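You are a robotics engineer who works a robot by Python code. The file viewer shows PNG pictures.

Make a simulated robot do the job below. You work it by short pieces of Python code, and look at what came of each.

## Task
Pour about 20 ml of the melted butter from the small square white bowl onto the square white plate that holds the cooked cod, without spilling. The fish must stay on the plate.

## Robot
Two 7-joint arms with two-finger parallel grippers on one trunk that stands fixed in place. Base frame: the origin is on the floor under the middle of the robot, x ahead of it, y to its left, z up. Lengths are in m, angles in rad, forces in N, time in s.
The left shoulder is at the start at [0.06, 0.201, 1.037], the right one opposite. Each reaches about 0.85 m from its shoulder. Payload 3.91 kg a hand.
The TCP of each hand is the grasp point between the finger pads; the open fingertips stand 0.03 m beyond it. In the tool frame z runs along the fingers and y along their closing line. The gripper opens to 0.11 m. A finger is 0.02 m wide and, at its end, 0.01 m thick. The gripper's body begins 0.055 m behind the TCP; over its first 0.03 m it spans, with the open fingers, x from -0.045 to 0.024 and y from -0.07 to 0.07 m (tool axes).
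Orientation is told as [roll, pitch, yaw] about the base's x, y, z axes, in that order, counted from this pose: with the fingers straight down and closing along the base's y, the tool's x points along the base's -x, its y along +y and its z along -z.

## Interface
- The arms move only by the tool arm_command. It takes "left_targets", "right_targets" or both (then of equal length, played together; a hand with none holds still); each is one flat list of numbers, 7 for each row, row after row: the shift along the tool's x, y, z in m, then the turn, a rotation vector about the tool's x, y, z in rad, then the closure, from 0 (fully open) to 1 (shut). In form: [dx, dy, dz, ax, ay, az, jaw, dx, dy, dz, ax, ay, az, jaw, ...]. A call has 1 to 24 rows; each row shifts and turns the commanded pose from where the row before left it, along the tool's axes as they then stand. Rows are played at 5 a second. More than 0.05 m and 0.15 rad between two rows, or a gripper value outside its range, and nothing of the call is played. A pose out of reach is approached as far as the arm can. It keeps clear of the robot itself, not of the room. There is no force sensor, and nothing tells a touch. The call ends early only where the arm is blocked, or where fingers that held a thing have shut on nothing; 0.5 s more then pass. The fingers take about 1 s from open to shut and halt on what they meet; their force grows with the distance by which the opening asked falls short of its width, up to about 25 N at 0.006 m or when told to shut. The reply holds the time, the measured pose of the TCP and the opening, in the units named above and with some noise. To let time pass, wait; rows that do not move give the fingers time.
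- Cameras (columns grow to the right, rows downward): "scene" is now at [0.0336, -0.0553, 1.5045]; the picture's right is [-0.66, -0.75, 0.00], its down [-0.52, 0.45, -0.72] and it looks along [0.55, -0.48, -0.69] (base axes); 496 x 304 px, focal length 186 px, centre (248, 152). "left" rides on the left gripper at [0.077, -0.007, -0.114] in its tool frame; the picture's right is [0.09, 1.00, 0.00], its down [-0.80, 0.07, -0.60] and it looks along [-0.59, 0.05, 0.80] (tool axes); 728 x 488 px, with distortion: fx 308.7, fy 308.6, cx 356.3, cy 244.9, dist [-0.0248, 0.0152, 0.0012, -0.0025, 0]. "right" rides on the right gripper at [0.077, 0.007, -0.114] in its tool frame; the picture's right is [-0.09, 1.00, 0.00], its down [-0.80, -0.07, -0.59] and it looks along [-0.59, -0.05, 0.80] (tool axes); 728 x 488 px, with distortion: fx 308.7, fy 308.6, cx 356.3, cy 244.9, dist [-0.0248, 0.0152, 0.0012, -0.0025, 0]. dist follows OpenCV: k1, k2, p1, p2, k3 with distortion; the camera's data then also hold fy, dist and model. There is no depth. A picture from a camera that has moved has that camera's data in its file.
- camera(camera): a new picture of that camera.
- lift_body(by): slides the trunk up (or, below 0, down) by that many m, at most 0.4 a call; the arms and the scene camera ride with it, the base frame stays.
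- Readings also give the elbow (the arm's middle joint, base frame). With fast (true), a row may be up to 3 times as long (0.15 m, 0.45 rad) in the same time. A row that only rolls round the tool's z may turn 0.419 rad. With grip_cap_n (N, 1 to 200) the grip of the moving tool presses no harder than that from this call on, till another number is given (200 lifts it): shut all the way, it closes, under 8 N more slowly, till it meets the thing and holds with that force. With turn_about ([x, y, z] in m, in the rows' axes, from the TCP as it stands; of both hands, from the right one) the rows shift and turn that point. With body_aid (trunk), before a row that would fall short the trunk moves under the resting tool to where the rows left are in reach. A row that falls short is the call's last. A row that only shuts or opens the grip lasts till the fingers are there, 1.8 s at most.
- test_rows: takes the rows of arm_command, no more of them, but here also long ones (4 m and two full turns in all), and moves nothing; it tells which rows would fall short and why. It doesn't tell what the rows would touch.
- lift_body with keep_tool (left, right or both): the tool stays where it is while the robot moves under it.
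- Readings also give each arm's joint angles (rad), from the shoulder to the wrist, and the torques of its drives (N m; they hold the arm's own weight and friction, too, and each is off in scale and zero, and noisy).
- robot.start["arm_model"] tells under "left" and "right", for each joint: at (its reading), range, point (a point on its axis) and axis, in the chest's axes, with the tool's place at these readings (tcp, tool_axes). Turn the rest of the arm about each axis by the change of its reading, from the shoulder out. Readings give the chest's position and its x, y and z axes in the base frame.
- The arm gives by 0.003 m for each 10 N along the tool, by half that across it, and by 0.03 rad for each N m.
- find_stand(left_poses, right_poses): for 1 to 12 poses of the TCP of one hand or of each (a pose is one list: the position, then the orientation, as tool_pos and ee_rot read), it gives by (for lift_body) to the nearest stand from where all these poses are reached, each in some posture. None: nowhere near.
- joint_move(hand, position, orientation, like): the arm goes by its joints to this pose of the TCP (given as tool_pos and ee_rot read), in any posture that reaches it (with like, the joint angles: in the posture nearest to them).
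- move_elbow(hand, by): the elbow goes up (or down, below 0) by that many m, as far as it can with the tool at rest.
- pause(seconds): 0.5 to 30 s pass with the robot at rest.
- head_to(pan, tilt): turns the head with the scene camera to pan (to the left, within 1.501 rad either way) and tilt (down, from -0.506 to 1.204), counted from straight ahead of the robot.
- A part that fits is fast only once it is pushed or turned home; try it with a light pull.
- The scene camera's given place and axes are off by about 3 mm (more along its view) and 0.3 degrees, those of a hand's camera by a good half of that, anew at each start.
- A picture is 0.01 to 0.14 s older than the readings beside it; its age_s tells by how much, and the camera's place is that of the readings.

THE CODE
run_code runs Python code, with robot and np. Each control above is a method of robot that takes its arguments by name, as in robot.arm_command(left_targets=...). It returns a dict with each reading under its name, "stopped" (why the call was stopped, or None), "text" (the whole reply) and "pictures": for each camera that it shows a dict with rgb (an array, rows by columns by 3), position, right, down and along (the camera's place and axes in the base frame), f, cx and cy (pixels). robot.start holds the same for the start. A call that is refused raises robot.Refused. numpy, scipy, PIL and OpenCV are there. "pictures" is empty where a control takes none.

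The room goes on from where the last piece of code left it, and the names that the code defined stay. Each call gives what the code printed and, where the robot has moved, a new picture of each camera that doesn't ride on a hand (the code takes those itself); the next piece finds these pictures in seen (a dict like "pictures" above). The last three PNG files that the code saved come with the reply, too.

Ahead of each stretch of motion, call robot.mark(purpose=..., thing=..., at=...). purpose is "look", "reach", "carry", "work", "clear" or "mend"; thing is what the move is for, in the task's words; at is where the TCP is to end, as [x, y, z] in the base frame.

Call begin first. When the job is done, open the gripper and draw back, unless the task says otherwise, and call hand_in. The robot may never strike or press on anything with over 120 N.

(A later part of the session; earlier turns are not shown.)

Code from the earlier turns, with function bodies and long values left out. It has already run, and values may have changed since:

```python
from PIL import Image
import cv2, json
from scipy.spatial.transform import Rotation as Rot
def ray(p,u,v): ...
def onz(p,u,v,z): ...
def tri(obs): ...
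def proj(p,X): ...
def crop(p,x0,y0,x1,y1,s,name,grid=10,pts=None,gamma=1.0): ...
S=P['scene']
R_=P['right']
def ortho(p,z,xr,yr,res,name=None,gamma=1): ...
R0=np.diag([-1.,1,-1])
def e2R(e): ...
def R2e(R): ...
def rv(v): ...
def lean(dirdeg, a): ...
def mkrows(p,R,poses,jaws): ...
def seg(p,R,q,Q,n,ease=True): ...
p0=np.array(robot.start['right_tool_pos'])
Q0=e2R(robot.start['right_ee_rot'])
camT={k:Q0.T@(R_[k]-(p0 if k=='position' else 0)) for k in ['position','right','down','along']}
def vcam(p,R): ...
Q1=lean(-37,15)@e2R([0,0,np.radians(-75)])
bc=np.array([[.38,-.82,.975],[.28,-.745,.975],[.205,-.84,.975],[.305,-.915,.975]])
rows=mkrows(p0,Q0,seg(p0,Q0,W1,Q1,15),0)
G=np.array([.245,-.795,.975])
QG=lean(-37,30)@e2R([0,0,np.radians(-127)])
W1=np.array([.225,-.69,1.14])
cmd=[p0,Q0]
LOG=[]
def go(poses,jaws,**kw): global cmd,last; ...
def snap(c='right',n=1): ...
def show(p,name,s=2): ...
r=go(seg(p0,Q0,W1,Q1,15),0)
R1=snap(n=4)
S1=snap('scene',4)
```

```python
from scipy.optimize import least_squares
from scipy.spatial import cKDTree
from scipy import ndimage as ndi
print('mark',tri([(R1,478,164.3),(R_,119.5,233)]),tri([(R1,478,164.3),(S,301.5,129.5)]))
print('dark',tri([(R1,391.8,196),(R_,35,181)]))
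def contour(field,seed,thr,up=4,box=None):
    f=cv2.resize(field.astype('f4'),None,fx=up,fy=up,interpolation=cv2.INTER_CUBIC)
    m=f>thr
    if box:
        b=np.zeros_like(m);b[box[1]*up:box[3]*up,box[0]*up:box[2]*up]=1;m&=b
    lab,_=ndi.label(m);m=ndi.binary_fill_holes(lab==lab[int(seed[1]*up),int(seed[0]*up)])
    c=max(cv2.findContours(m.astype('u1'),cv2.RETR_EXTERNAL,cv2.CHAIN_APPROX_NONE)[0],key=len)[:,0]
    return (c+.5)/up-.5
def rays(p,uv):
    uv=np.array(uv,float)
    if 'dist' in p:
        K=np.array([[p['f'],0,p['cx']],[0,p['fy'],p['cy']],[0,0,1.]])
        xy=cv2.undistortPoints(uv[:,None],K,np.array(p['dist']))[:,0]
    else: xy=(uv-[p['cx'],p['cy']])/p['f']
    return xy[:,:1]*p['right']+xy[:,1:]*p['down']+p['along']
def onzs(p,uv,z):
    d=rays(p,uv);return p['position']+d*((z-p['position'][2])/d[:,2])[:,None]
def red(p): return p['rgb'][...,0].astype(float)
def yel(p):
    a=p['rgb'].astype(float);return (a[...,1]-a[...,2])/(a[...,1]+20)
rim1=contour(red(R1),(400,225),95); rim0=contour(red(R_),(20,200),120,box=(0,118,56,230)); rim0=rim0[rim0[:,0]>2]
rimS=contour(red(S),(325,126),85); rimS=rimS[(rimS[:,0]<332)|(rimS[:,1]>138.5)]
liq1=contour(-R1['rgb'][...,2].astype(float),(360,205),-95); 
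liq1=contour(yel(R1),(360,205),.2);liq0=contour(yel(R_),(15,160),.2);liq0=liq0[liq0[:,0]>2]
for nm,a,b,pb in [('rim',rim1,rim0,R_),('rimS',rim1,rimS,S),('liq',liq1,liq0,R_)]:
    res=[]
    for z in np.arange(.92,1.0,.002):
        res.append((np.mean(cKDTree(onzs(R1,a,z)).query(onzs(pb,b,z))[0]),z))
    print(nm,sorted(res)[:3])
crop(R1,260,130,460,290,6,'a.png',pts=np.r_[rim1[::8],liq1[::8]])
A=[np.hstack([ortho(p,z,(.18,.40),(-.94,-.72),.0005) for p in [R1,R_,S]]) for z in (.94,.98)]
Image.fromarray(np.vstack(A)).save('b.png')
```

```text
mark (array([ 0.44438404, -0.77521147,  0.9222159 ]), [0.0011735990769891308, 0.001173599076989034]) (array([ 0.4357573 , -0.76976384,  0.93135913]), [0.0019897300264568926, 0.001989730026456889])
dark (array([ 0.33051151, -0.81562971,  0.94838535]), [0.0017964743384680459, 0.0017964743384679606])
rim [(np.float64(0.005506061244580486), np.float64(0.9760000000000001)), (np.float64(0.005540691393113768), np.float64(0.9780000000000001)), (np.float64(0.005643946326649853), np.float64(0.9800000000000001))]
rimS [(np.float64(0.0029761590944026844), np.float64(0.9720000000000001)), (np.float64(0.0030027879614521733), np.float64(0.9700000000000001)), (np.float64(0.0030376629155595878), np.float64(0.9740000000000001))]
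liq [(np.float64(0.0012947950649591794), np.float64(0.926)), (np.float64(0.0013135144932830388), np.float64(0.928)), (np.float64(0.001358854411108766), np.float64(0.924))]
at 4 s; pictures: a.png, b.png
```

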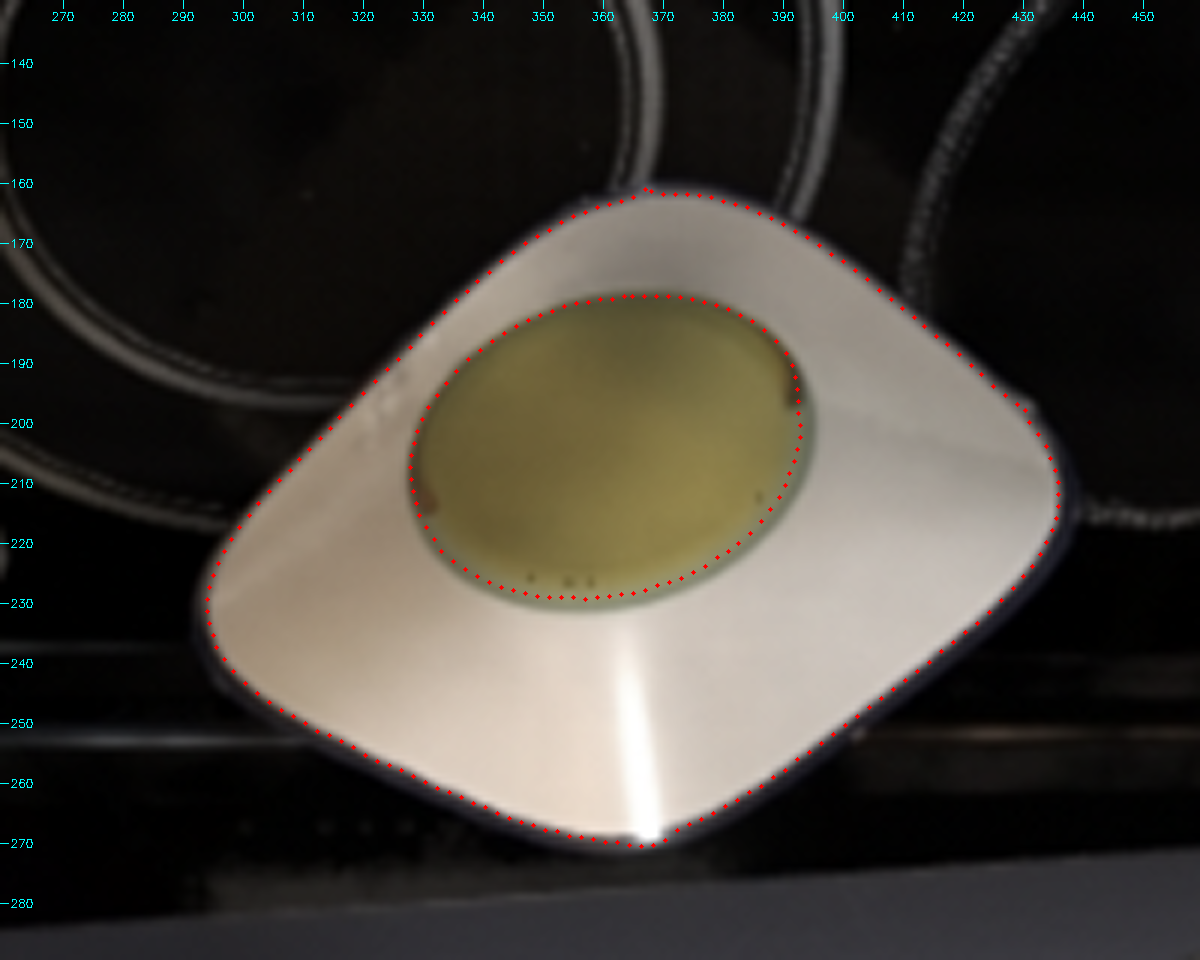

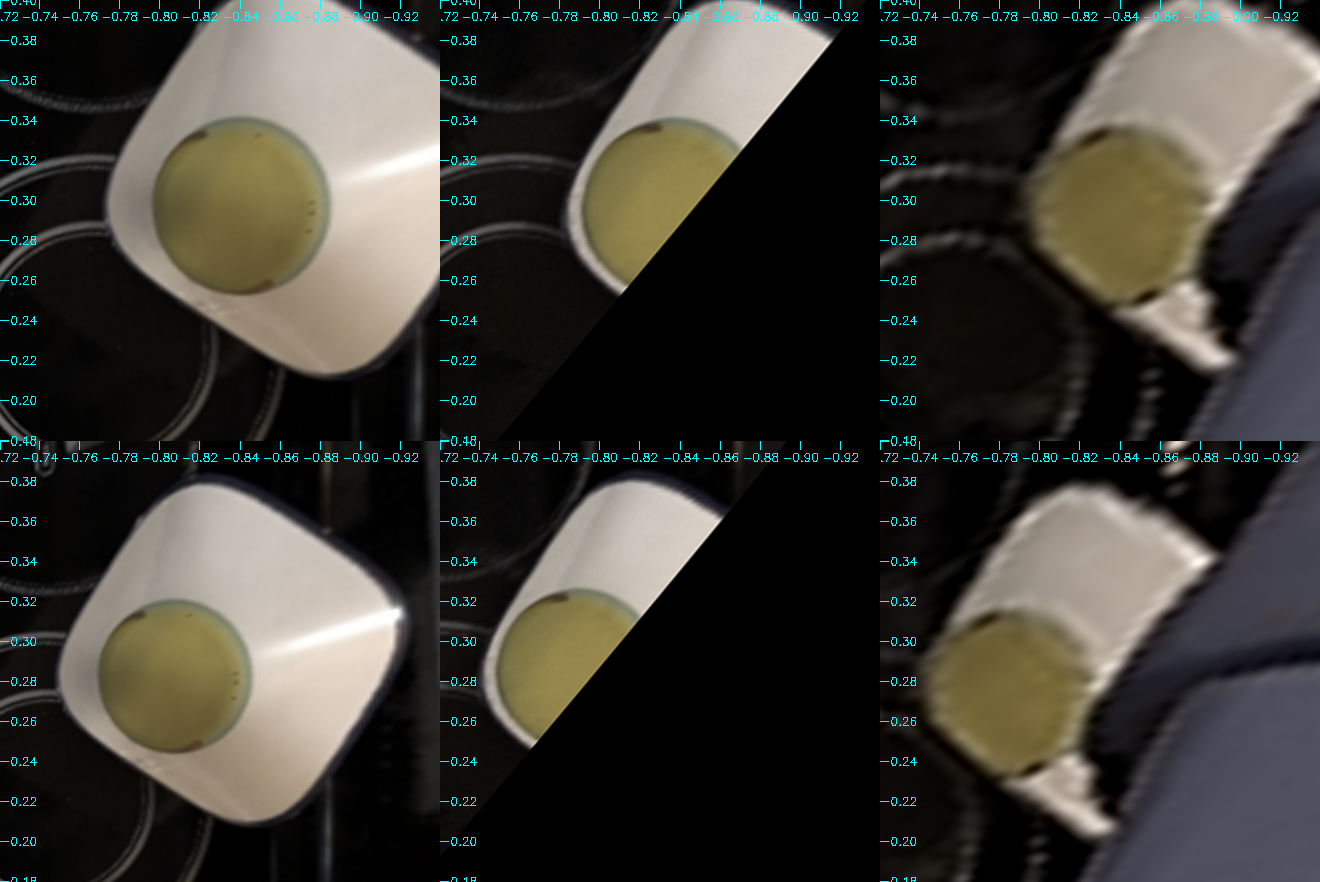

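```python
def rimpts(x,n=720):
    cx,cy,z,ph,r0,a1,a2,b=x
    t=np.linspace(0,2*np.pi,n,endpoint=False)
    r=r0+a1*np.cos(4*t)+a2*np.cos(8*t)
    return np.stack([cx+r*np.cos(t+ph),cy+r*np.sin(t+ph),z+b*np.cos(4*t)],1)
def sdist(curve,pts):
    d,i=cKDTree(curve).query(pts);t=np.roll(curve,-1,0)[i]-np.roll(curve,1,0)[i];t/=np.linalg.norm(t,axis=1)[:,None]
    e=pts-curve[i];return e[:,0]*t[:,1]-e[:,1]*t[:,0]
def f(x):
    return np.r_[sdist(proj(R1,rimpts(x)),rim1[::4]),(x[2]-.975)*1e4]
s=least_squares(f,[.297,-.84,.975,.15,.08,.007,0,0],x_scale=.001,loss='soft_l1');print(s.x.round(4),np.degrees(s.x[3]),np.std(s.fun))
xr=s.x
print('can base',onz(S1,1178/3,560/3,.92),'edge',onz(R1,188/2,205/2,.92),'top',[onz(S1,1283/3,443/3,z).round(3) for z in (1.1,1.13,1.16)])
print('caddy',onz(R1,303/2,430/2,.92))
print('tongs',tri([(R1,460/2,385/2),(S,366,153)]))
print('pot rim',[onz(R1,1195/2,290/2,z).round(3) for z in (1.02,1.05)])
ortho(R1,.92,(-.1,.6),(-1.05,-.55),.0007,'a.png',.6)
ortho(R_,.92,(-.1,.6),(-1.05,-.55),.0007,'b.png',.6)
nd=np.degrees(xr[3])+135;n=np.array([np.cos(np.radians(nd)),np.sin(np.radians(nd)),0])
G=np.array([xr[0],xr[1],.976])+n*.076
QG=lean(nd-180,40)@e2R([0,0,np.radians(nd-270)])
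W2=G-.085*QG[:,2];print(G,W2,QG.round(3))
print(proj(vcam(W2,QG),rimpts(xr,8)).round());print(proj(vcam(G,QG),rimpts(xr,8)).round())
```

```text
[ 2.964e-01 -8.388e-01  9.750e-01  2.076e-01  8.020e-02  6.600e-03
  6.000e-04  1.000e-04] 11.894639012592176 0.34379194184598405
can base [-0.00983151 -0.74870083  0.92      ] edge [ 0.03161171 -0.7454954   0.92      ] top [array([-0.012, -0.786,  1.1  ]), array([-0.009, -0.732,  1.13 ]), array([-0.005, -0.677,  1.16 ])]
caddy [ 0.04356823 -0.8799988   0.92      ]
tongs (array([ 0.13789978, -0.82694579,  0.94069514]), [0.0023766844667314443, 0.0023766844667313996])
pot rim [array([ 0.48 , -0.689,  1.02 ]), array([ 0.44 , -0.676,  1.05 ])]
[ 0.23274459 -0.79731229  0.976     ] [ 0.18697699 -0.76747067  1.04111378] [[ 0.546  0.642  0.538]
 [ 0.838 -0.418 -0.351]
 [-0.     0.643 -0.766]]
[[483.  32.]
 [433.  18.]
 [364.  52.]
 [357. 160.]
 [375. 229.]
 [424. 213.]
 [465. 179.]
 [481. 112.]]
[[534.  36.]
 [472.  17.]
 [368.  73.]
 [356. 230.]
 [382. 308.]
 [445. 274.]
 [495. 224.]
 [521. 142.]]
at 4 s; pictures: a.png, b.png
```

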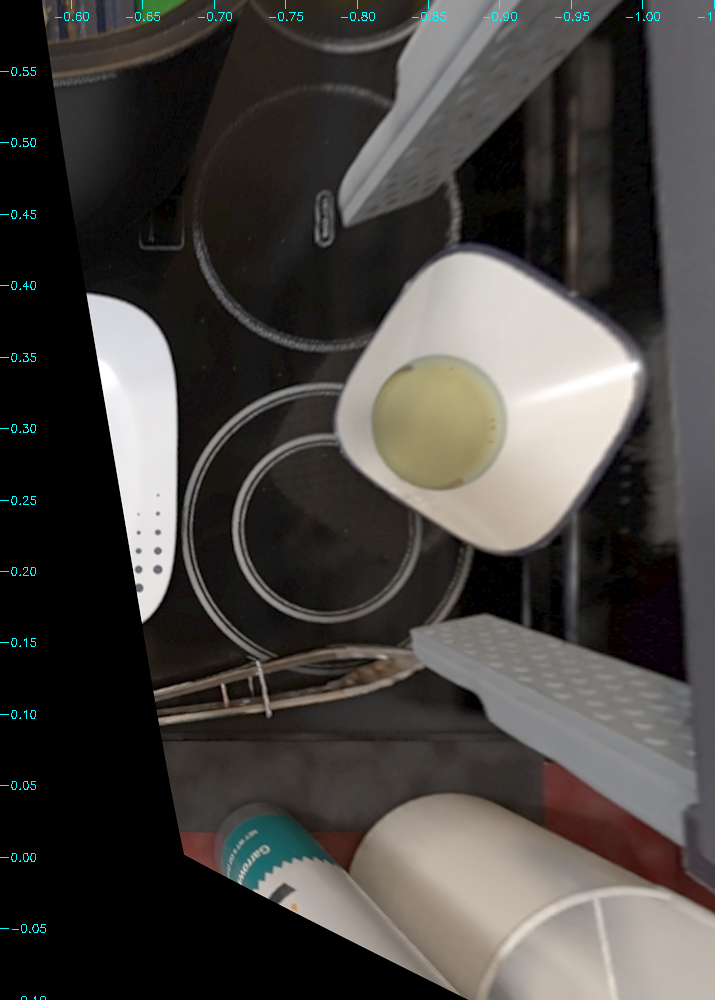

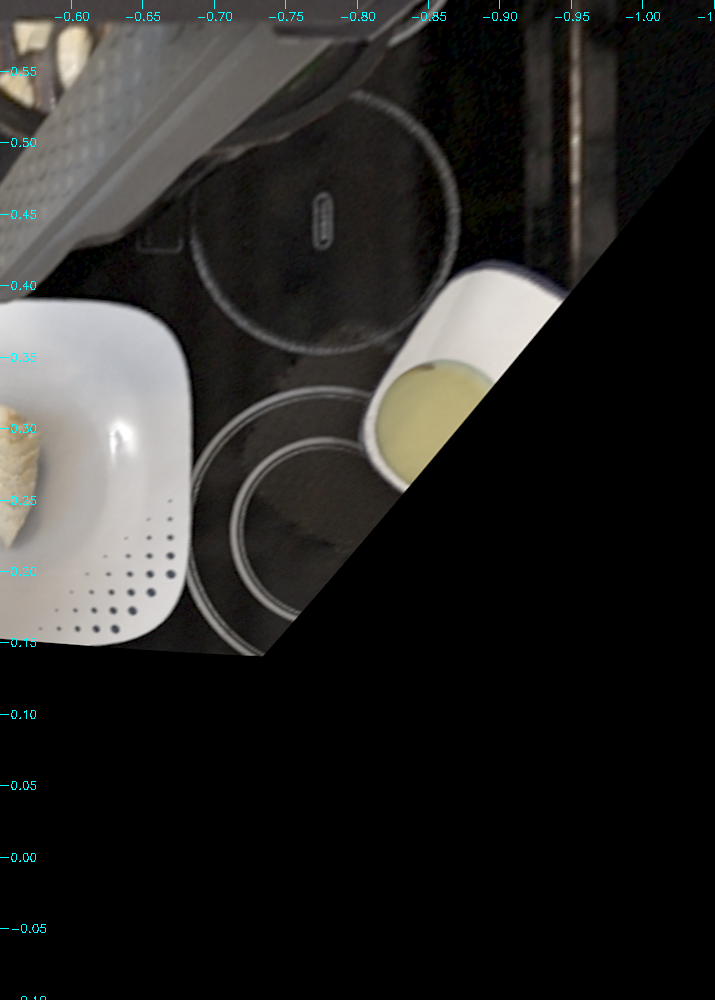

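```python
W2=G-.06*QG[:,2]
poses=seg(cmd[0],cmd[1],W2,QG,12)
jw=list(np.linspace(0,.62,13)[1:])
print(robot.test_rows(right_targets=mkrows(cmd[0],cmd[1],poses,jw))['text'])
robot.mark(purpose='reach',thing='small square white bowl of melted butter',at=[float(x) for x in G])
r=go(poses,jw)
R2=snap(n=4)
show(R2,'a.png');crop(R2,330,0,530,270,4,'b.png',pts=proj(R2,rimpts(xr,90)))
```

```text
every row is in reach
t 7.0 stopped None pos [ 0.1981 -0.7778  1.0233] err [-0.0023 -0.0016  0.0013] [ 0.0001  0.0001 -0.0014] gap 0.0419 q [1.456, 0.337, -0.075, 1.269, 0.752, 0.881, 0.229] elb [0.0674, -0.4139, 1.2986]
at 7 s; pictures: scene, a.png, b.png
```

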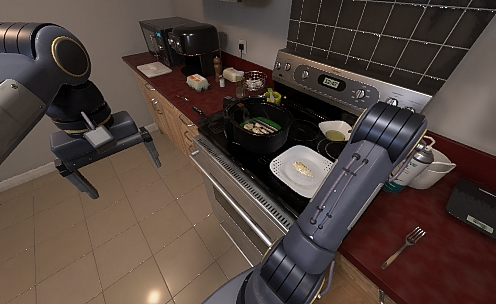

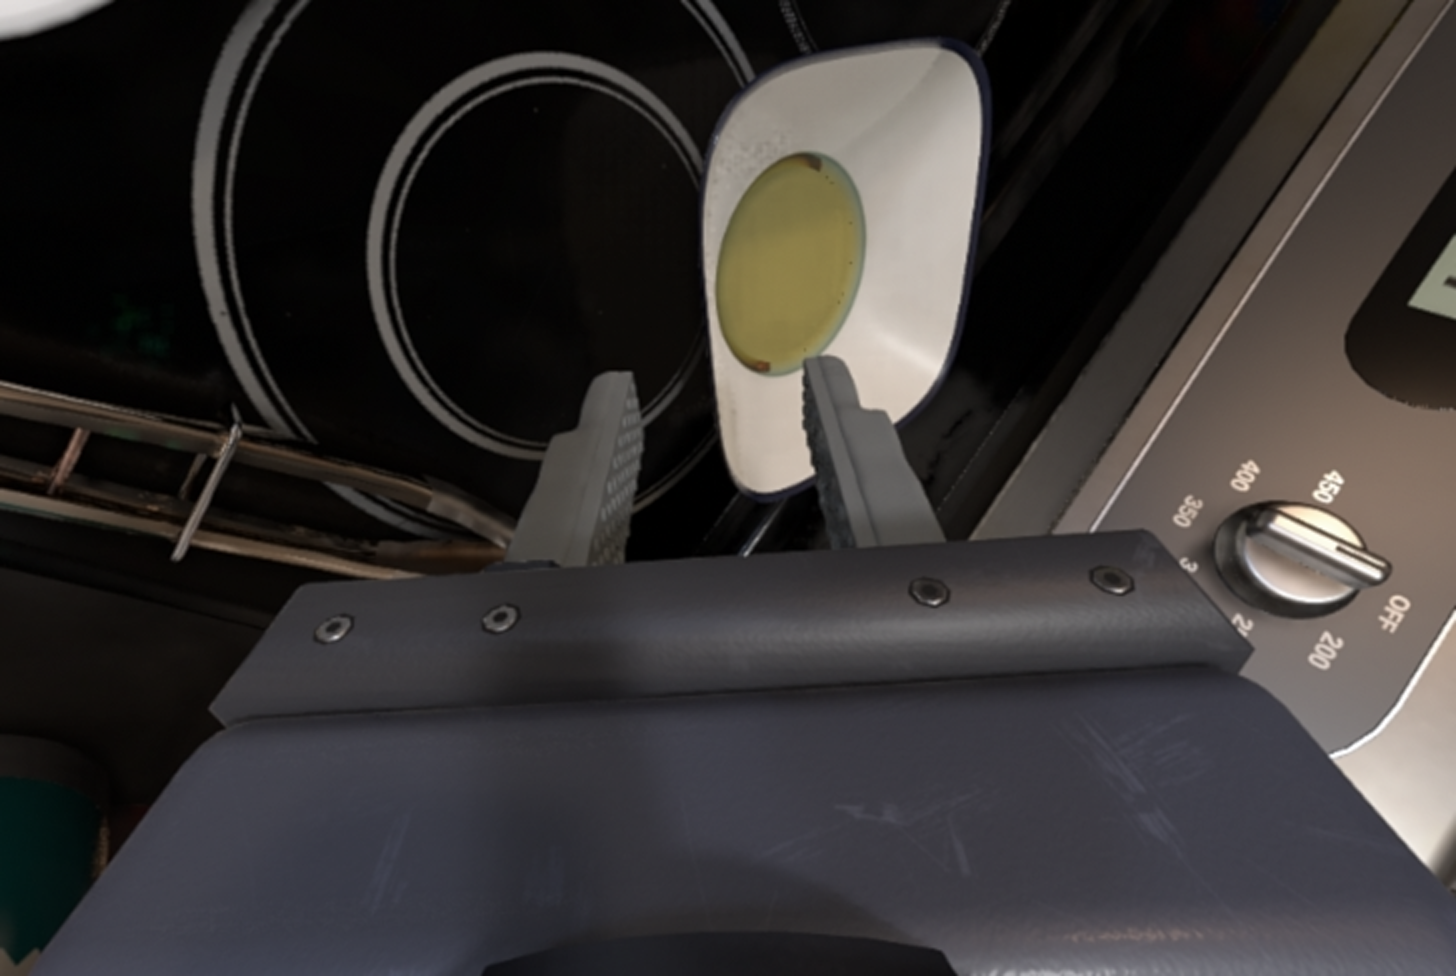

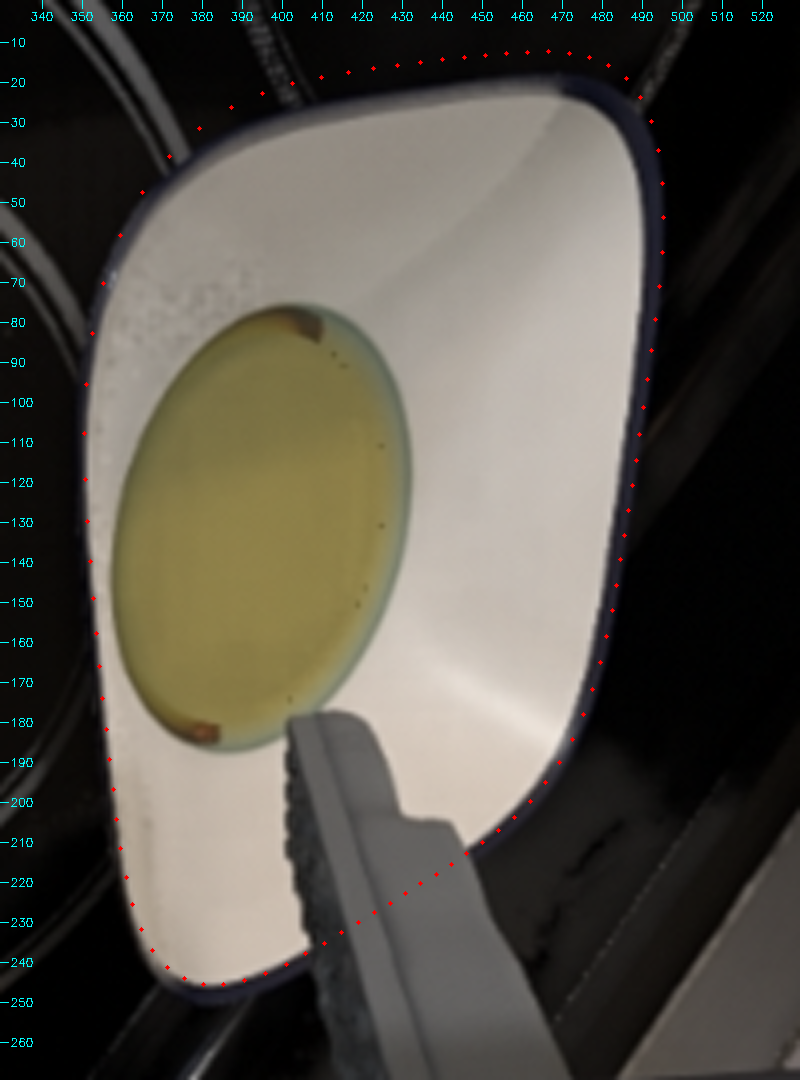

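```python
R2=snap(n=8);S2=snap('scene',6)
def refine(p,c,w=3.0,ch=0,step=4,sign=0):
    c=np.stack([ndi.gaussian_filter1d(c[:,i],8,mode='wrap') for i in (0,1)],1)
    t=np.roll(c,-4,0)-np.roll(c,4,0);t/=np.linalg.norm(t,axis=1)[:,None];nn=np.stack([-t[:,1],t[:,0]],1)
    if np.mean(np.sum(nn*(c-c.mean(0)),1))<0: nn=-nn
    c=c[::step];nn=nn[::step]
    s=np.arange(-w,w+.01,.1);q=c[:,None]+nn[:,None]*s[None,:,None]
    v=ndi.map_coordinates(p['rgb'][...,ch].astype(float),[q[...,1],q[...,0]],order=3,mode='nearest')
    g=np.gradient(ndi.gaussian_filter1d(v,4,axis=1),axis=1)
    g=np.abs(g) if sign==0 else g*sign
    return c+nn*s[g.argmax(1)][:,None]
rim2=refine(R2,contour(red(R2),(450,100),120),sign=-1); rim2=rim2[~((rim2[:,0]>396)&(rim2[:,0]<452)&(rim2[:,1]>165))]
rim2=rim2[np.abs(sdist(proj(R2,rimpts(xr)),rim2))<14]
liq2=refine(R2,contour(yel(R2),(390,130),.12),sign=1); liq2=liq2[~((liq2[:,0]>397)&(liq2[:,1]>173))]
rim2=rim2[cKDTree(liq2).query(rim2)[0]>2]
rim1=refine(R1,contour(red(R1),(400,225),95),sign=-1)
liq1=refine(R1,contour(yel(R1),(360,205),.2),w=4,sign=1)
liq0=refine(R_,contour(yel(R_),(15,160),.15),sign=1);liq0=liq0[liq0[:,0]>4]
c=contour(red(R_),(20,200),120,box=(0,118,56,230));rim0=refine(R_,c,sign=-1);rim0=rim0[(rim0[:,0]>4)&(cKDTree(liq0).query(rim0)[0]>1.5)]
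# ring: inner burner's thick line, ridge points
def ringpts(p,r,z=.92,c=(.2305,-.7785),w=.0028):
    t=np.linspace(0,2*np.pi,120,endpoint=False);s=np.linspace(-w,w,41);out=[]
    for a in t:
        X=np.stack([c[0]+(r+s)*np.cos(a),c[1]+(r+s)*np.sin(a),np.full(41,z)],1);q=proj(p,X)
        if q.min()<2: continue
        v=ndi.map_coordinates(red(p),[q[:,1],q[:,0]],order=1)
        out.append((a,q,v))
    return out
A=np.hstack([ortho(p,.92,(.11,.35),(-.9,-.66),.0005) for p in [R_,R1,R2]]);Image.fromarray(A).save('a.png')
crop(R2,330,0,530,270,4,'b.png',pts=np.r_[rim2[::3],liq2[::3]])
crop(S2,305,110,365,150,16,'c.png',5)
def circ(x,n=720):
    t=np.linspace(0,2*np.pi,n,endpoint=False);r=x[3]+(x[4]*np.cos(4*(t-xr[3])) if len(x)>4 else 0)
    return np.stack([x[0]+r*np.cos(t),x[1]+r*np.sin(t),np.full(n,x[2])],1)
s=least_squares(lambda x:np.r_[sdist(proj(R1,rimpts(x)),rim1),sdist(proj(R2,rimpts(x)),rim2),sdist(proj(R_,rimpts(x)),rim0)],xr,x_scale=.001,loss='soft_l1');print(s.x.round(4),np.degrees(s.x[3]),np.median(abs(s.fun)))
xr2=s.x
s=least_squares(lambda x:np.r_[sdist(proj(R1,circ(x)),liq1),sdist(proj(R2,circ(x)),liq2),sdist(proj(R_,circ(x)),liq0)],[.297,-.84,.94,.044,0],x_scale=.001,loss='soft_l1');print(s.x.round(4),np.median(abs(s.fun)))
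xl2=s.x
```

```text
[ 3.004e-01 -8.506e-01  9.645e-01  2.126e-01  8.250e-02  7.100e-03
  8.000e-04  0.000e+00] 12.18188690189023 0.6542388913251327
[ 3.009e-01 -8.508e-01  9.299e-01  4.600e-02  1.000e-04] 0.653625436923319
at 7 s; pictures: a.png, b.png, c.png
```

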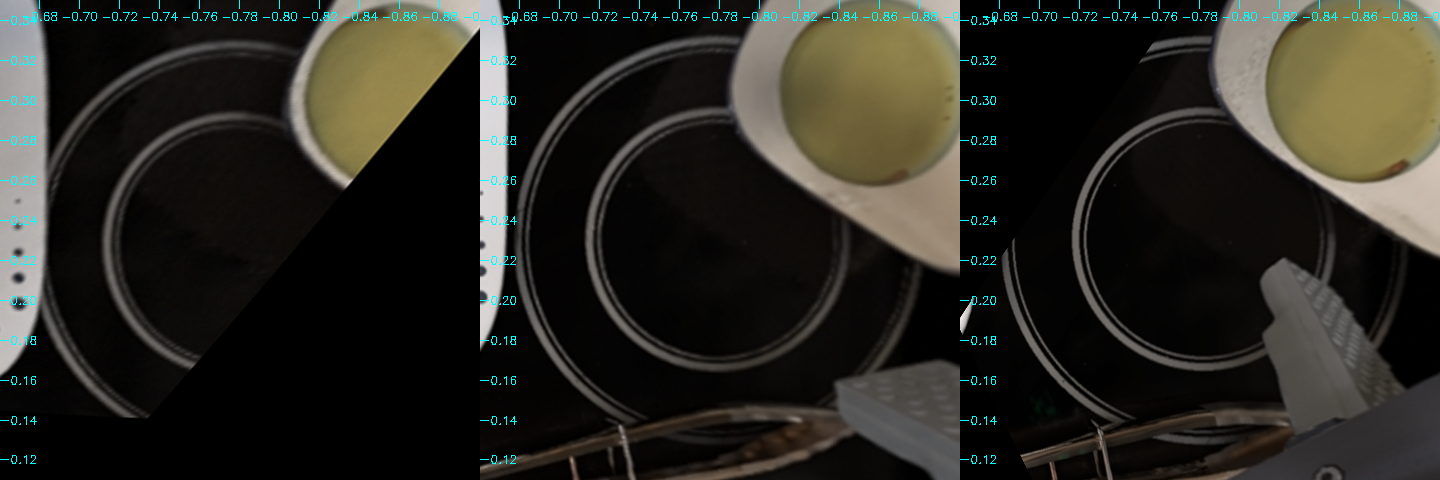

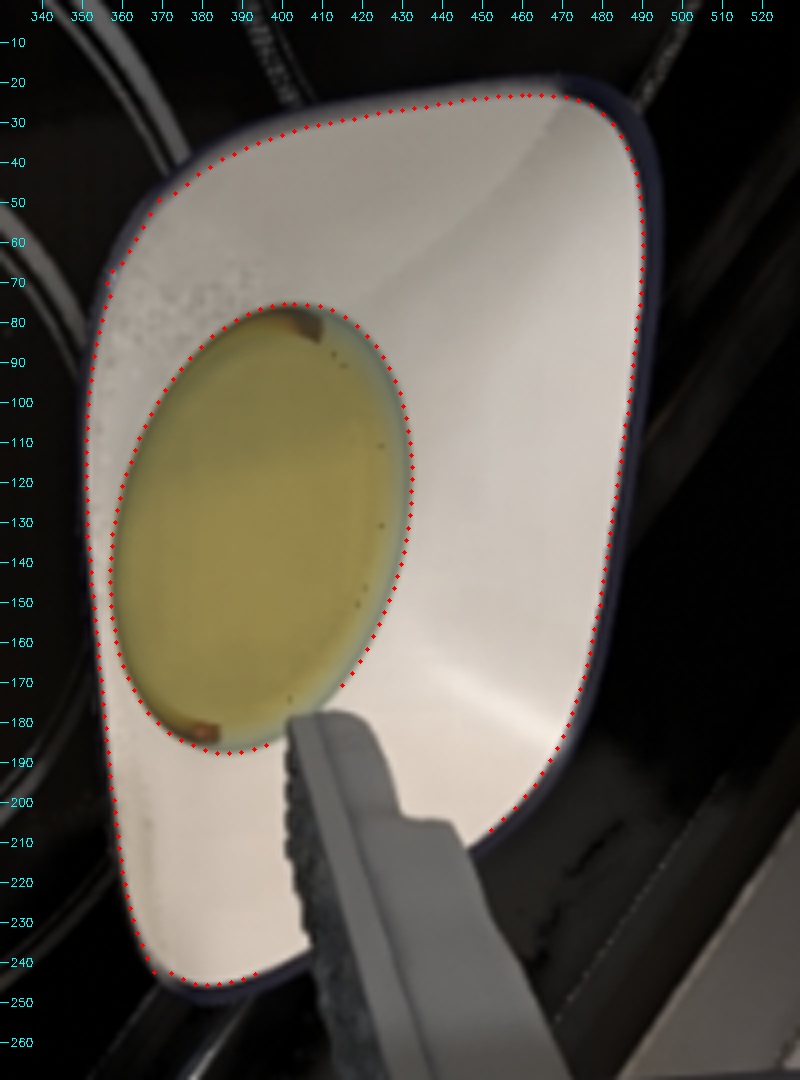

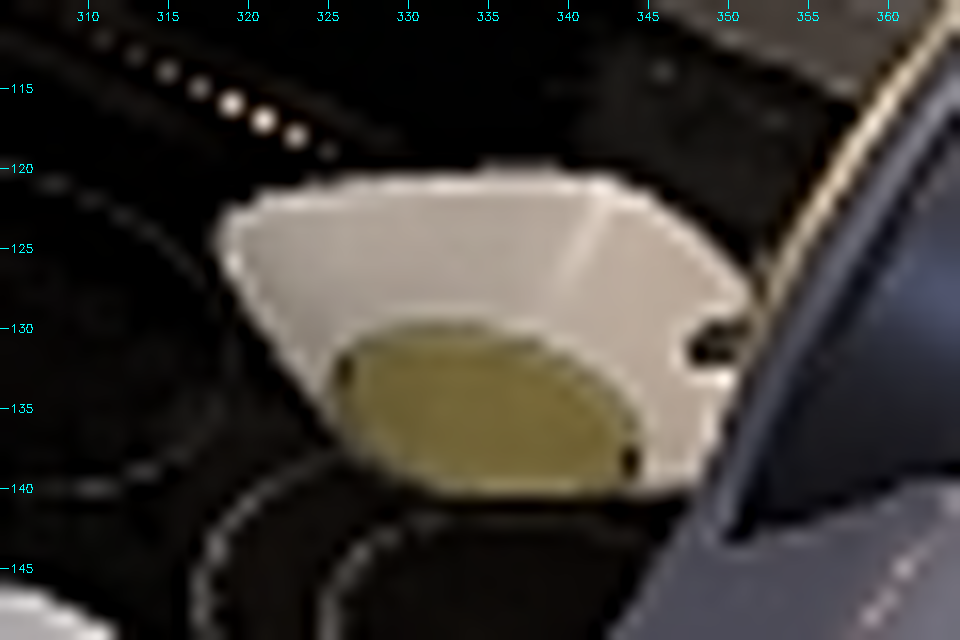

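```python
def ringedge(p,c,r,angs,z=.92,w=.0022):
    out=[];s=np.linspace(-w,w,45)
    for a in np.radians(angs):
        X=np.stack([c[0]+(r+s)*np.cos(a),c[1]+(r+s)*np.sin(a),np.full(len(s),z)],1);q=proj(p,X)
        if q.min()<3: continue
        v=ndi.map_coordinates(red(p),[q[:,1],q[:,0]],order=1);g=np.gradient(ndi.gaussian_filter1d(v,4,mode='nearest'));i=g.argmin()
        if 3<i<41 and v[-1]<35 and v.max()>40: out.append(q[i])
    return np.array(out)
ri=[ringedge(R_,(.2285,-.7775),.0655,np.arange(0,165,3)),ringedge(R1,(.2305,-.779),.0655,np.arange(0,275,3)),ringedge(R2,(.2305,-.782),.0655,np.arange(0,210,3))]
ro=[ringedge(R_,(.2285,-.7775),.101,np.r_[0:60:2,115:140:2]),ringedge(R1,(.2305,-.779),.101,np.r_[0:145:2]),ringedge(R2,(.2305,-.782),.101,np.r_[0:15:2,96:145:2])]
print([len(a) for a in ri+ro])
def adj(p,m,e=np.zeros(6)):
    q=dict(p);B=np.stack([p['right'],p['down'],p['along']],1)
    q['position']=p['position']+B@m[:3]+e[:3];B=rv(e[3:])@B@rv(m[3:])
    q['right'],q['down'],q['along']=B.T;return q
views=[R_,R1,R2]
rimk=[rim0[rim0[:,1]>205],rim1,rim2];liqs=[liq0,liq1,liq2]
def fb(x):
    m=x[:6];E=x[6:24].reshape(3,6);b=np.r_[x[24:31],0];l=[x[24],x[25],x[31],x[32],x[33]];rg=x[34:39];bias=x[39:41]
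    res=[m[:3]/.002,m[3:]/.003,E[:,:3].ravel()/.0007,E[:,3:].ravel()/.002,bias/.3]
    for i,p in enumerate(views):
        q=adj(p,m,E[i]);w=1/1.0
        res+=[w*(sdist(proj(q,rimpts(b)),rimk[i])+bias[0]),w*(sdist(proj(q,circ(l)),liqs[i])),w*(sdist(proj(q,circ(rg[:4])),ri[i])+bias[1]),w*(sdist(proj(q,circ(np.r_[rg[:3],rg[4]])),ro[i])+bias[1])]
    return np.concatenate(res)
x0=np.r_[np.zeros(24),xr2[:7],.93,.046,0,.23,-.78,.915,.066,.102,0,0]
s=least_squares(fb,x0,x_scale=.001,loss='soft_l1');x=s.x;sd=np.sqrt(np.diag(np.linalg.inv(s.jac.T@s.jac)))
np.set_printoptions(suppress=True,linewidth=150)
print('mount',x[:6].round(4));print(x[6:24].reshape(3,6).round(4));print('rim',x[24:31].round(4),sd[24:31].round(4));print('liq',x[31:34].round(4),sd[31:34].round(4));print('ring',x[34:].round(4),sd[34:].round(4));print(np.median(abs(s.fun)))
XB=x
print(R2['position'],vcam(*cmd)['position'])
for i in range(3):
    p=robot.camera(camera='right')['pictures']['right'];print(p['position'],p['along'])
```

```text
[53, 92, 70, 30, 73, 31]
mount [-0.0025  0.0006  0.0001  0.      0.0019 -0.0006]
[[-0.      0.0001  0.0001  0.0006  0.0008  0.0004]
 [-0.     -0.0006 -0.0001  0.0004 -0.0004 -0.0002]
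 [ 0.0001  0.0004  0.     -0.0006  0.0013 -0.0002]]
rim [ 0.3003 -0.8525  0.9609  0.2113  0.0832  0.0071  0.0008] [0.0013 0.0021 0.0021 0.0037 0.0005 0.0001 0.0001]
liq [0.9269 0.0466 0.    ] [0.0022 0.0003 0.0001]
ring [ 0.2288 -0.7813  0.9174  0.0662  0.1024  0.6862  0.0539] [0.001  0.0018 0.0023 0.0005 0.0007 0.1708 0.2646]
0.12207687657700306
[ 0.1843 -0.675   1.1167] [ 0.18597666 -0.67418025  1.11486138]
[ 0.1843 -0.675   1.1167] [ 0.0761 -0.7556 -0.6506]
[ 0.1843 -0.675   1.1167] [ 0.0761 -0.7556 -0.6506]
[ 0.1843 -0.675   1.1167] [ 0.0761 -0.7556 -0.6506]
at 7 s; pictures: none, as the robot has not moved
```

```python
MOUNT=XB[:6].copy();BC=XB[24:26].copy();PH=XB[27];ZT=XB[36]
nd=np.degrees(PH)+135;n=np.array([np.cos(np.radians(nd)),np.sin(np.radians(nd)),0])
Gt=np.array([*BC,.962])+n*.0803
QG=lean(nd-180,41)@e2R([0,0,np.radians(nd-270)])
def tcp_from_cam(p):
    B=np.stack([p['right'],p['down'],p['along']],1);Bt=np.stack([camT['right'],camT['down'],camT['along']],1)
    R=B@Bt.T;return p['position']-R@np.array([.077,.007,-.114]),R
for p,c in [(R_,p0),(R1,W1),(R2,W2)]: print(tcp_from_cam(p)[0]-c)
OFF=tcp_from_cam(R2)[0]-W2
G=Gt-OFF;print(Gt,G)
robot.mark(purpose='reach',thing='small square white bowl of melted butter',at=[float(x) for x in Gt])
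r=go(seg(cmd[0],cmd[1],G,QG,8),list(np.minimum(np.linspace(.62,.87,9)[1:],.8)))
R3=snap(n=6)
q=adj(R3,MOUNT)
show(R3,'a.png');crop(R3,300,0,560,300,3,'b.png',20,pts=np.r_[proj(q,rimpts(np.r_[XB[24:31],0],90)),proj(q,circ([*BC,XB[31],XB[32]],40))])
print(tcp_from_cam(R3)[0]-Gt, r['right_joint torques'])
```

```text
[-0.00060169  0.00072796  0.00077176]
[-0.0014133   0.00233747  0.00188329]
[-0.00112215 -0.00039312  0.00298106]
[ 0.23284941 -0.80884656  0.962     ] [ 0.23397156 -0.80845344  0.95901894]
t 9.1 stopped None pos [ 0.2309 -0.8088  0.96  ] err [-0.0031 -0.0003  0.001 ] [ 0.0006  0.0027 -0.0031] gap 0.0219 q [1.419, 0.515, -0.051, 1.175, 0.785, 0.773, 0.195] elb [0.0835, -0.4582, 1.258]
[-0.00192957  0.00156866 -0.00127408] [-0.29, -17.49, 0.97, -6.24, 0.67, -0.22, -0.03]
at 9 s; pictures: scene, a.png, b.png
```

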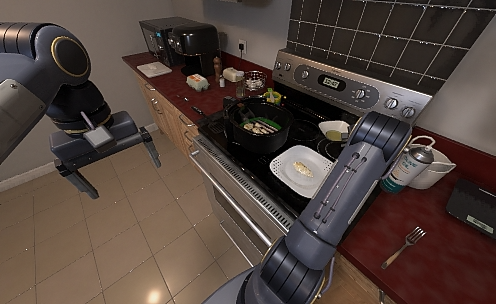

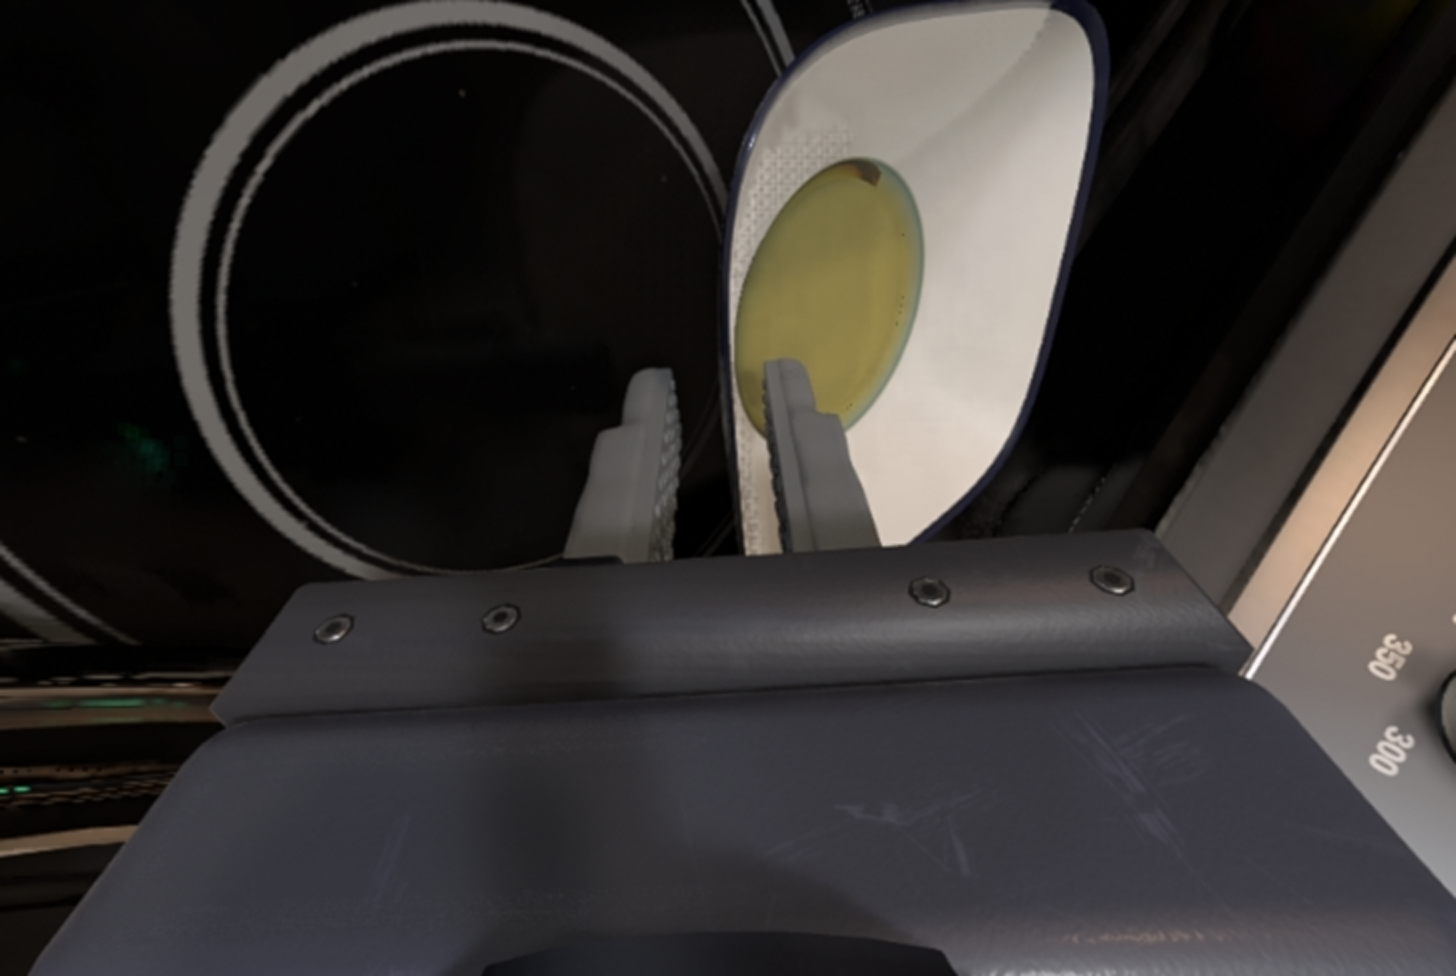

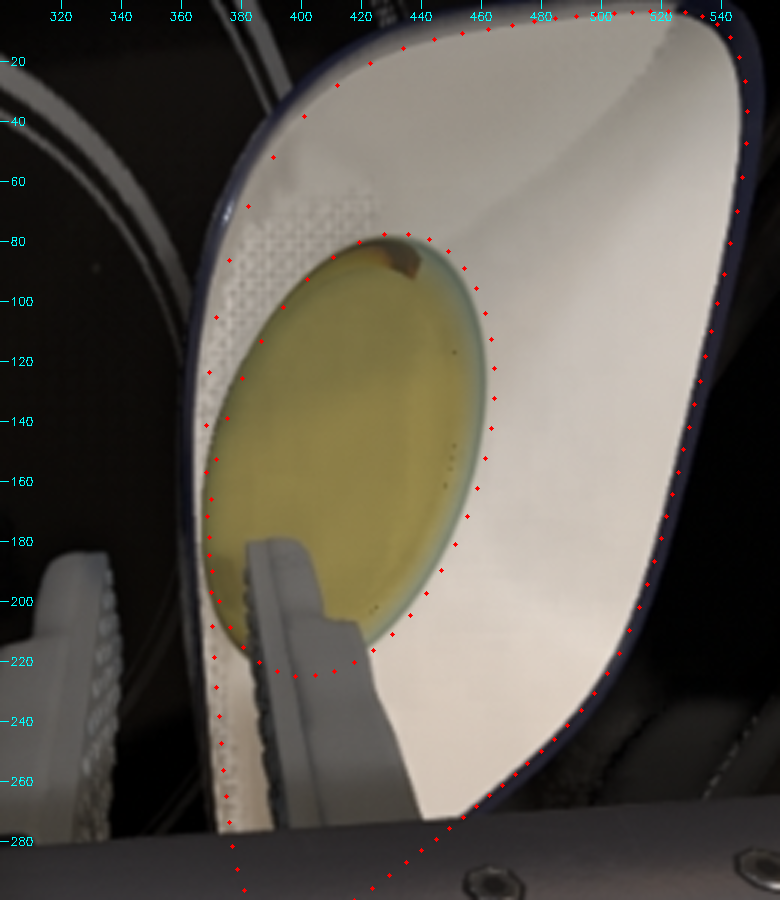

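```python
def fingermask(c,u0,u1): return ~(((c[:,0]>u0)&(c[:,0]<u1)&(c[:,1]>173))|(c[:,1]>268)|(c[:,1]<3))
rim3=refine(R3,contour(red(R3),(500,120),115),sign=-1)
rim3=rim3[fingermask(rim3,375,446)];rim3=rim3[np.abs(sdist(proj(adj(R3,MOUNT),rimpts(np.r_[XB[24:31],0])),rim3))<7]
liq3=refine(R3,contour(yel(R3),(420,130),.12),sign=1);liq3=liq3[fingermask(liq3,376,426)]
rim3=rim3[cKDTree(liq3).query(rim3)[0]>3]
ortho(adj(R3,MOUNT),ZT,(.11,.35),(-.9,-.66),.0004,'a.png')
ri3=ringedge(adj(R3,MOUNT),XB[34:36]+[-.0005,.001],.0662,np.arange(0,200,3),z=ZT,w=.003);print(len(ri3))
views=[R_,R1,R2,R3];rimk=[rim0[rim0[:,1]>205],rim1,rim2,rim3[::2]];liqs=[liq0,liq1,liq2,liq3];ri4=ri[:3]+[ri3]
def fb(x):
    m=x[:6];b=np.r_[x[6:13],0];l=[x[6],x[7],x[13],x[14],x[15]];rg=x[16:21];bias=x[21:24];E=x[24:].reshape(-1,6)
    res=[m[:3]/.002,m[3:]/.003,E[:,:3].ravel()/.001,E[:,3:].ravel()/.002,bias/.4]
    for i,p in enumerate(views):
        q=adj(p,m,E[i])
        res+=[sdist(proj(q,rimpts(b)),rimk[i])+bias[0],sdist(proj(q,circ(l)),liqs[i])+bias[2],sdist(proj(q,circ(rg[:4])),ri4[i])+bias[1]]
        if i<3: res+=[sdist(proj(q,circ(np.r_[rg[:3],rg[4]])),ro[i])+bias[1]]
    return np.concatenate(res)
s=least_squares(fb,np.r_[XB[:6],XB[24:41],0,np.zeros(24)],x_scale=.001,loss='soft_l1');x=s.x;sd=np.sqrt(np.diag(np.linalg.inv(s.jac.T@s.jac)))
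print('mount',x[:6].round(4));print(x[24:].reshape(-1,6).round(4));print('rim',x[6:13].round(4),sd[6:13].round(4));print('liq',x[13:16].round(4),sd[13:16].round(4));print('ring',x[16:24].round(4));print(np.median(abs(s.fun)))
XC=x
print('slope',np.degrees(np.arctan2(x[10]-x[11]+x[12]-x[14],x[8]-x[13])),'liq above top',x[13]-x[18],'rim above',x[8]-x[18])
```

```text
44
mount [-0.0022  0.0003  0.0002 -0.0005  0.0026 -0.0007]
[[ 0.0001  0.0001  0.0002  0.0005 -0.0001 -0.0005]
 [-0.0003 -0.0007 -0.0002  0.0008 -0.0001 -0.0005]
 [-0.0003  0.0004 -0.0005 -0.0001  0.0014  0.0003]
 [ 0.0005  0.      0.0006 -0.0016  0.      0.0007]]
rim [ 0.3005 -0.8523  0.9607  0.212   0.0831  0.0071  0.0008] [0.0013 0.0017 0.002  0.0033 0.0005 0.     0.    ]
liq [0.9264 0.0462 0.0001] [0.0021 0.0003 0.0001]
ring [ 0.2292 -0.7817  0.9162  0.0663  0.1027  0.7891  0.0935  0.352 ]
0.13677616885741728
slope 41.73160401319403 liq above top 0.010182530562921843 rim above 0.044474313010275934
at 9 s; pictures: a.png
```

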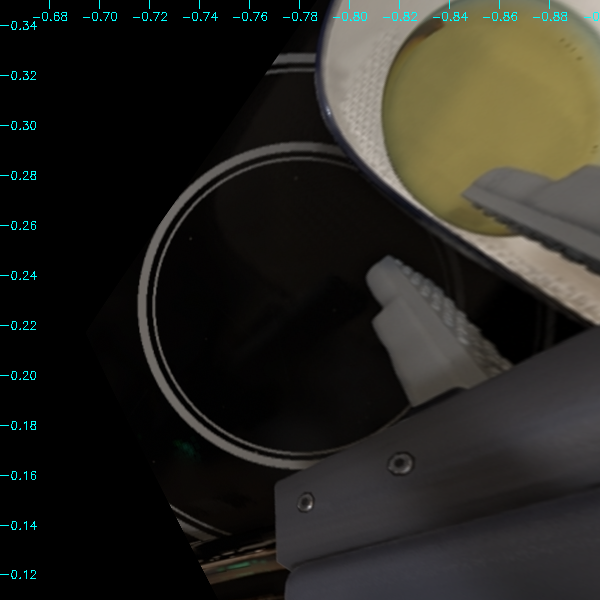

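```python
MOUNT=XC[:6].copy()
G2=G+.002*QG[:,1]
r=go(seg(cmd[0],cmd[1],G2,QG,2)+[(G2,QG)]*3,[.85,.9,1,1,1])
R4=snap(n=6);q=adj(R4,MOUNT)
crop(R4,300,0,580,300,3,'b.png',20,pts=np.r_[proj(q,rimpts(np.r_[XC[6:13],0],90)),proj(q,circ([*XC[6:8],XC[13],XC[14]],40))])
print(r['right_joint torques'])
```

```text
t 10.4 stopped None pos [ 0.233  -0.8082  0.9601] err [-0.0022  0.0011 -0.0002] [ 0.0017  0.0044 -0.0051] gap 0.0019 q [1.414, 0.513, -0.052, 1.175, 0.782, 0.773, 0.202] elb [0.0849, -0.4557, 1.2579]
[-1.13, -18.49, 0.83, -7.34, 0.77, -0.09, 0.03]
at 10 s; pictures: scene, b.png
```

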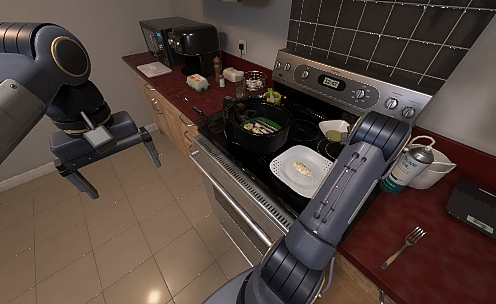

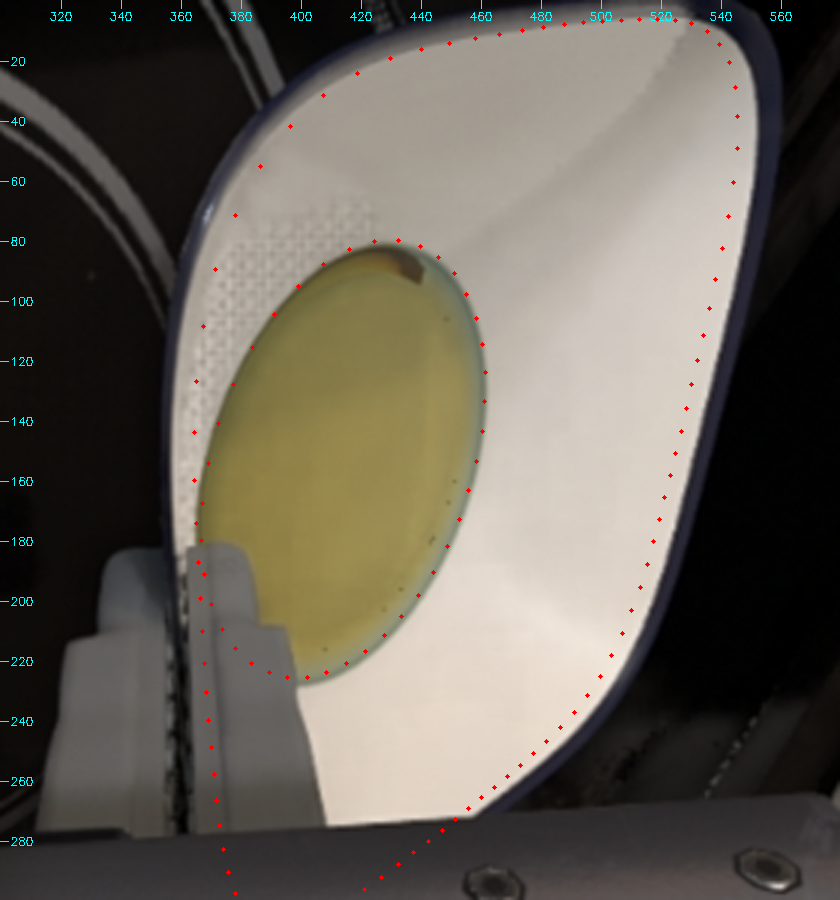

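```python
robot.mark(purpose='carry',thing='small square white bowl of melted butter',at=[.11,-.56,1.05])
L1=G2+[-.005,.012,.065]
r=go(seg(cmd[0],cmd[1],L1,QG,8),1)
R5=snap(n=6)
def rimB(n=720):
    return rimpts(np.r_[0,0,0,0,XC[10:13],0],n)   # bowl frame: origin at centre of white rim line, x to the pouring corner
def camM(p): return np.stack([p['right'],p['down'],p['along']],1)
# bowl in camera frame
q3=adj(R3,MOUNT,XC[42:48]);Bc=[camM(q3).T@(XC[6:9]-q3['position']),camM(q3).T@rv([0,0,XC[9]])]
def bowlpose(q): return q['position']+camM(q)@Bc[0],camM(q)@Bc[1]
def fitbowl(p,seed=(480,220),thr=115,excl=None):
    global Bc
    q=adj(p,MOUNT);o,B=bowlpose(q)
    c=refine(p,contour(red(p),seed,thr,box=(352,0,600,280)),sign=-1);c=c[fingermask(c,350,415)]
    if excl is not None: c=c[cKDTree(excl).query(c)[0]>4]
    for lim in (16,3,1.5):
        cc=c[np.abs(sdist(proj(q,o+rimB()@B.T),c)+.8)<lim]
        s=least_squares(lambda x:sdist(proj(q,o+x[:3]+rimB()@(rv(x[3:])@B).T),cc)+XC[21],np.zeros(6),x_scale=.001,loss='soft_l1',f_scale=.5)
        o=o+s.x[:3];B=rv(s.x[3:])@B
    new=[camM(q).T@(o-q['position']),camM(q).T@B]
    print('bowl',o.round(4),'rpy',Rot.from_matrix(B).as_euler('xyz',degrees=True).round(2),'res',np.median(abs(s.fun)).round(2),len(cc),'slip',(new[0]-Bc[0]).round(4),np.degrees(Rot.from_matrix(Bc[1].T@new[1]).as_rotvec()).round(2))
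    Bc=new;return q,o,B
F4=fitbowl(R4);F5=fitbowl(R5)
crop(R5,300,0,580,300,3,'b.png',20,pts=proj(F5[0],F5[1]+rimB(90)@F5[2].T))
print(r['right_joint torques'])
q0=adj(R_,MOUNT,XC[24:30]);q1=adj(R1,MOUNT,XC[30:36])
print('plate dot',tri([(q0,93,57.8),(q1,291.3,24.7)]),tri([(q0,97.3,44),(q1,275.7,2.7)]))
ortho(q0,.942,(.11,.41),(-.7,-.4),.0004,'a.png')
```

```text
t 12.4 stopped None pos [ 0.2271 -0.797   1.0269] err [-0.0031  0.0003  0.0016] [-0.0066 -0.001  -0.0041] gap 0.0019 q [1.391, 0.393, -0.089, 1.169, 0.73, 0.871, 0.297] elb [0.0865, -0.4278, 1.2877]
bowl [ 0.2986 -0.8514  0.9621] rpy [-1.62 -1.59 12.35] res 0.13 537 slip [-0.0008  0.0023 -0.0019] [-1.67 -1.67  0.22]
bowl [ 0.2953 -0.8405  1.0278] rpy [-2.01 -1.81 12.3 ] res 0.12 543 slip [ 0. -0.  0.] [ 0.02  0.02 -0.03]
[-1.2, -17.59, 0.66, -7.87, 0.93, -0.32, 0.04]
plate dot (array([ 0.19900858, -0.65791499,  0.93599074]), [0.00020910667620483114, 0.0002091066762048443]) (array([ 0.18680521, -0.64572723,  0.93507554]), [0.0002957307484435831, 0.0002957307484434884])
at 12 s; pictures: scene, b.png, a.png
```

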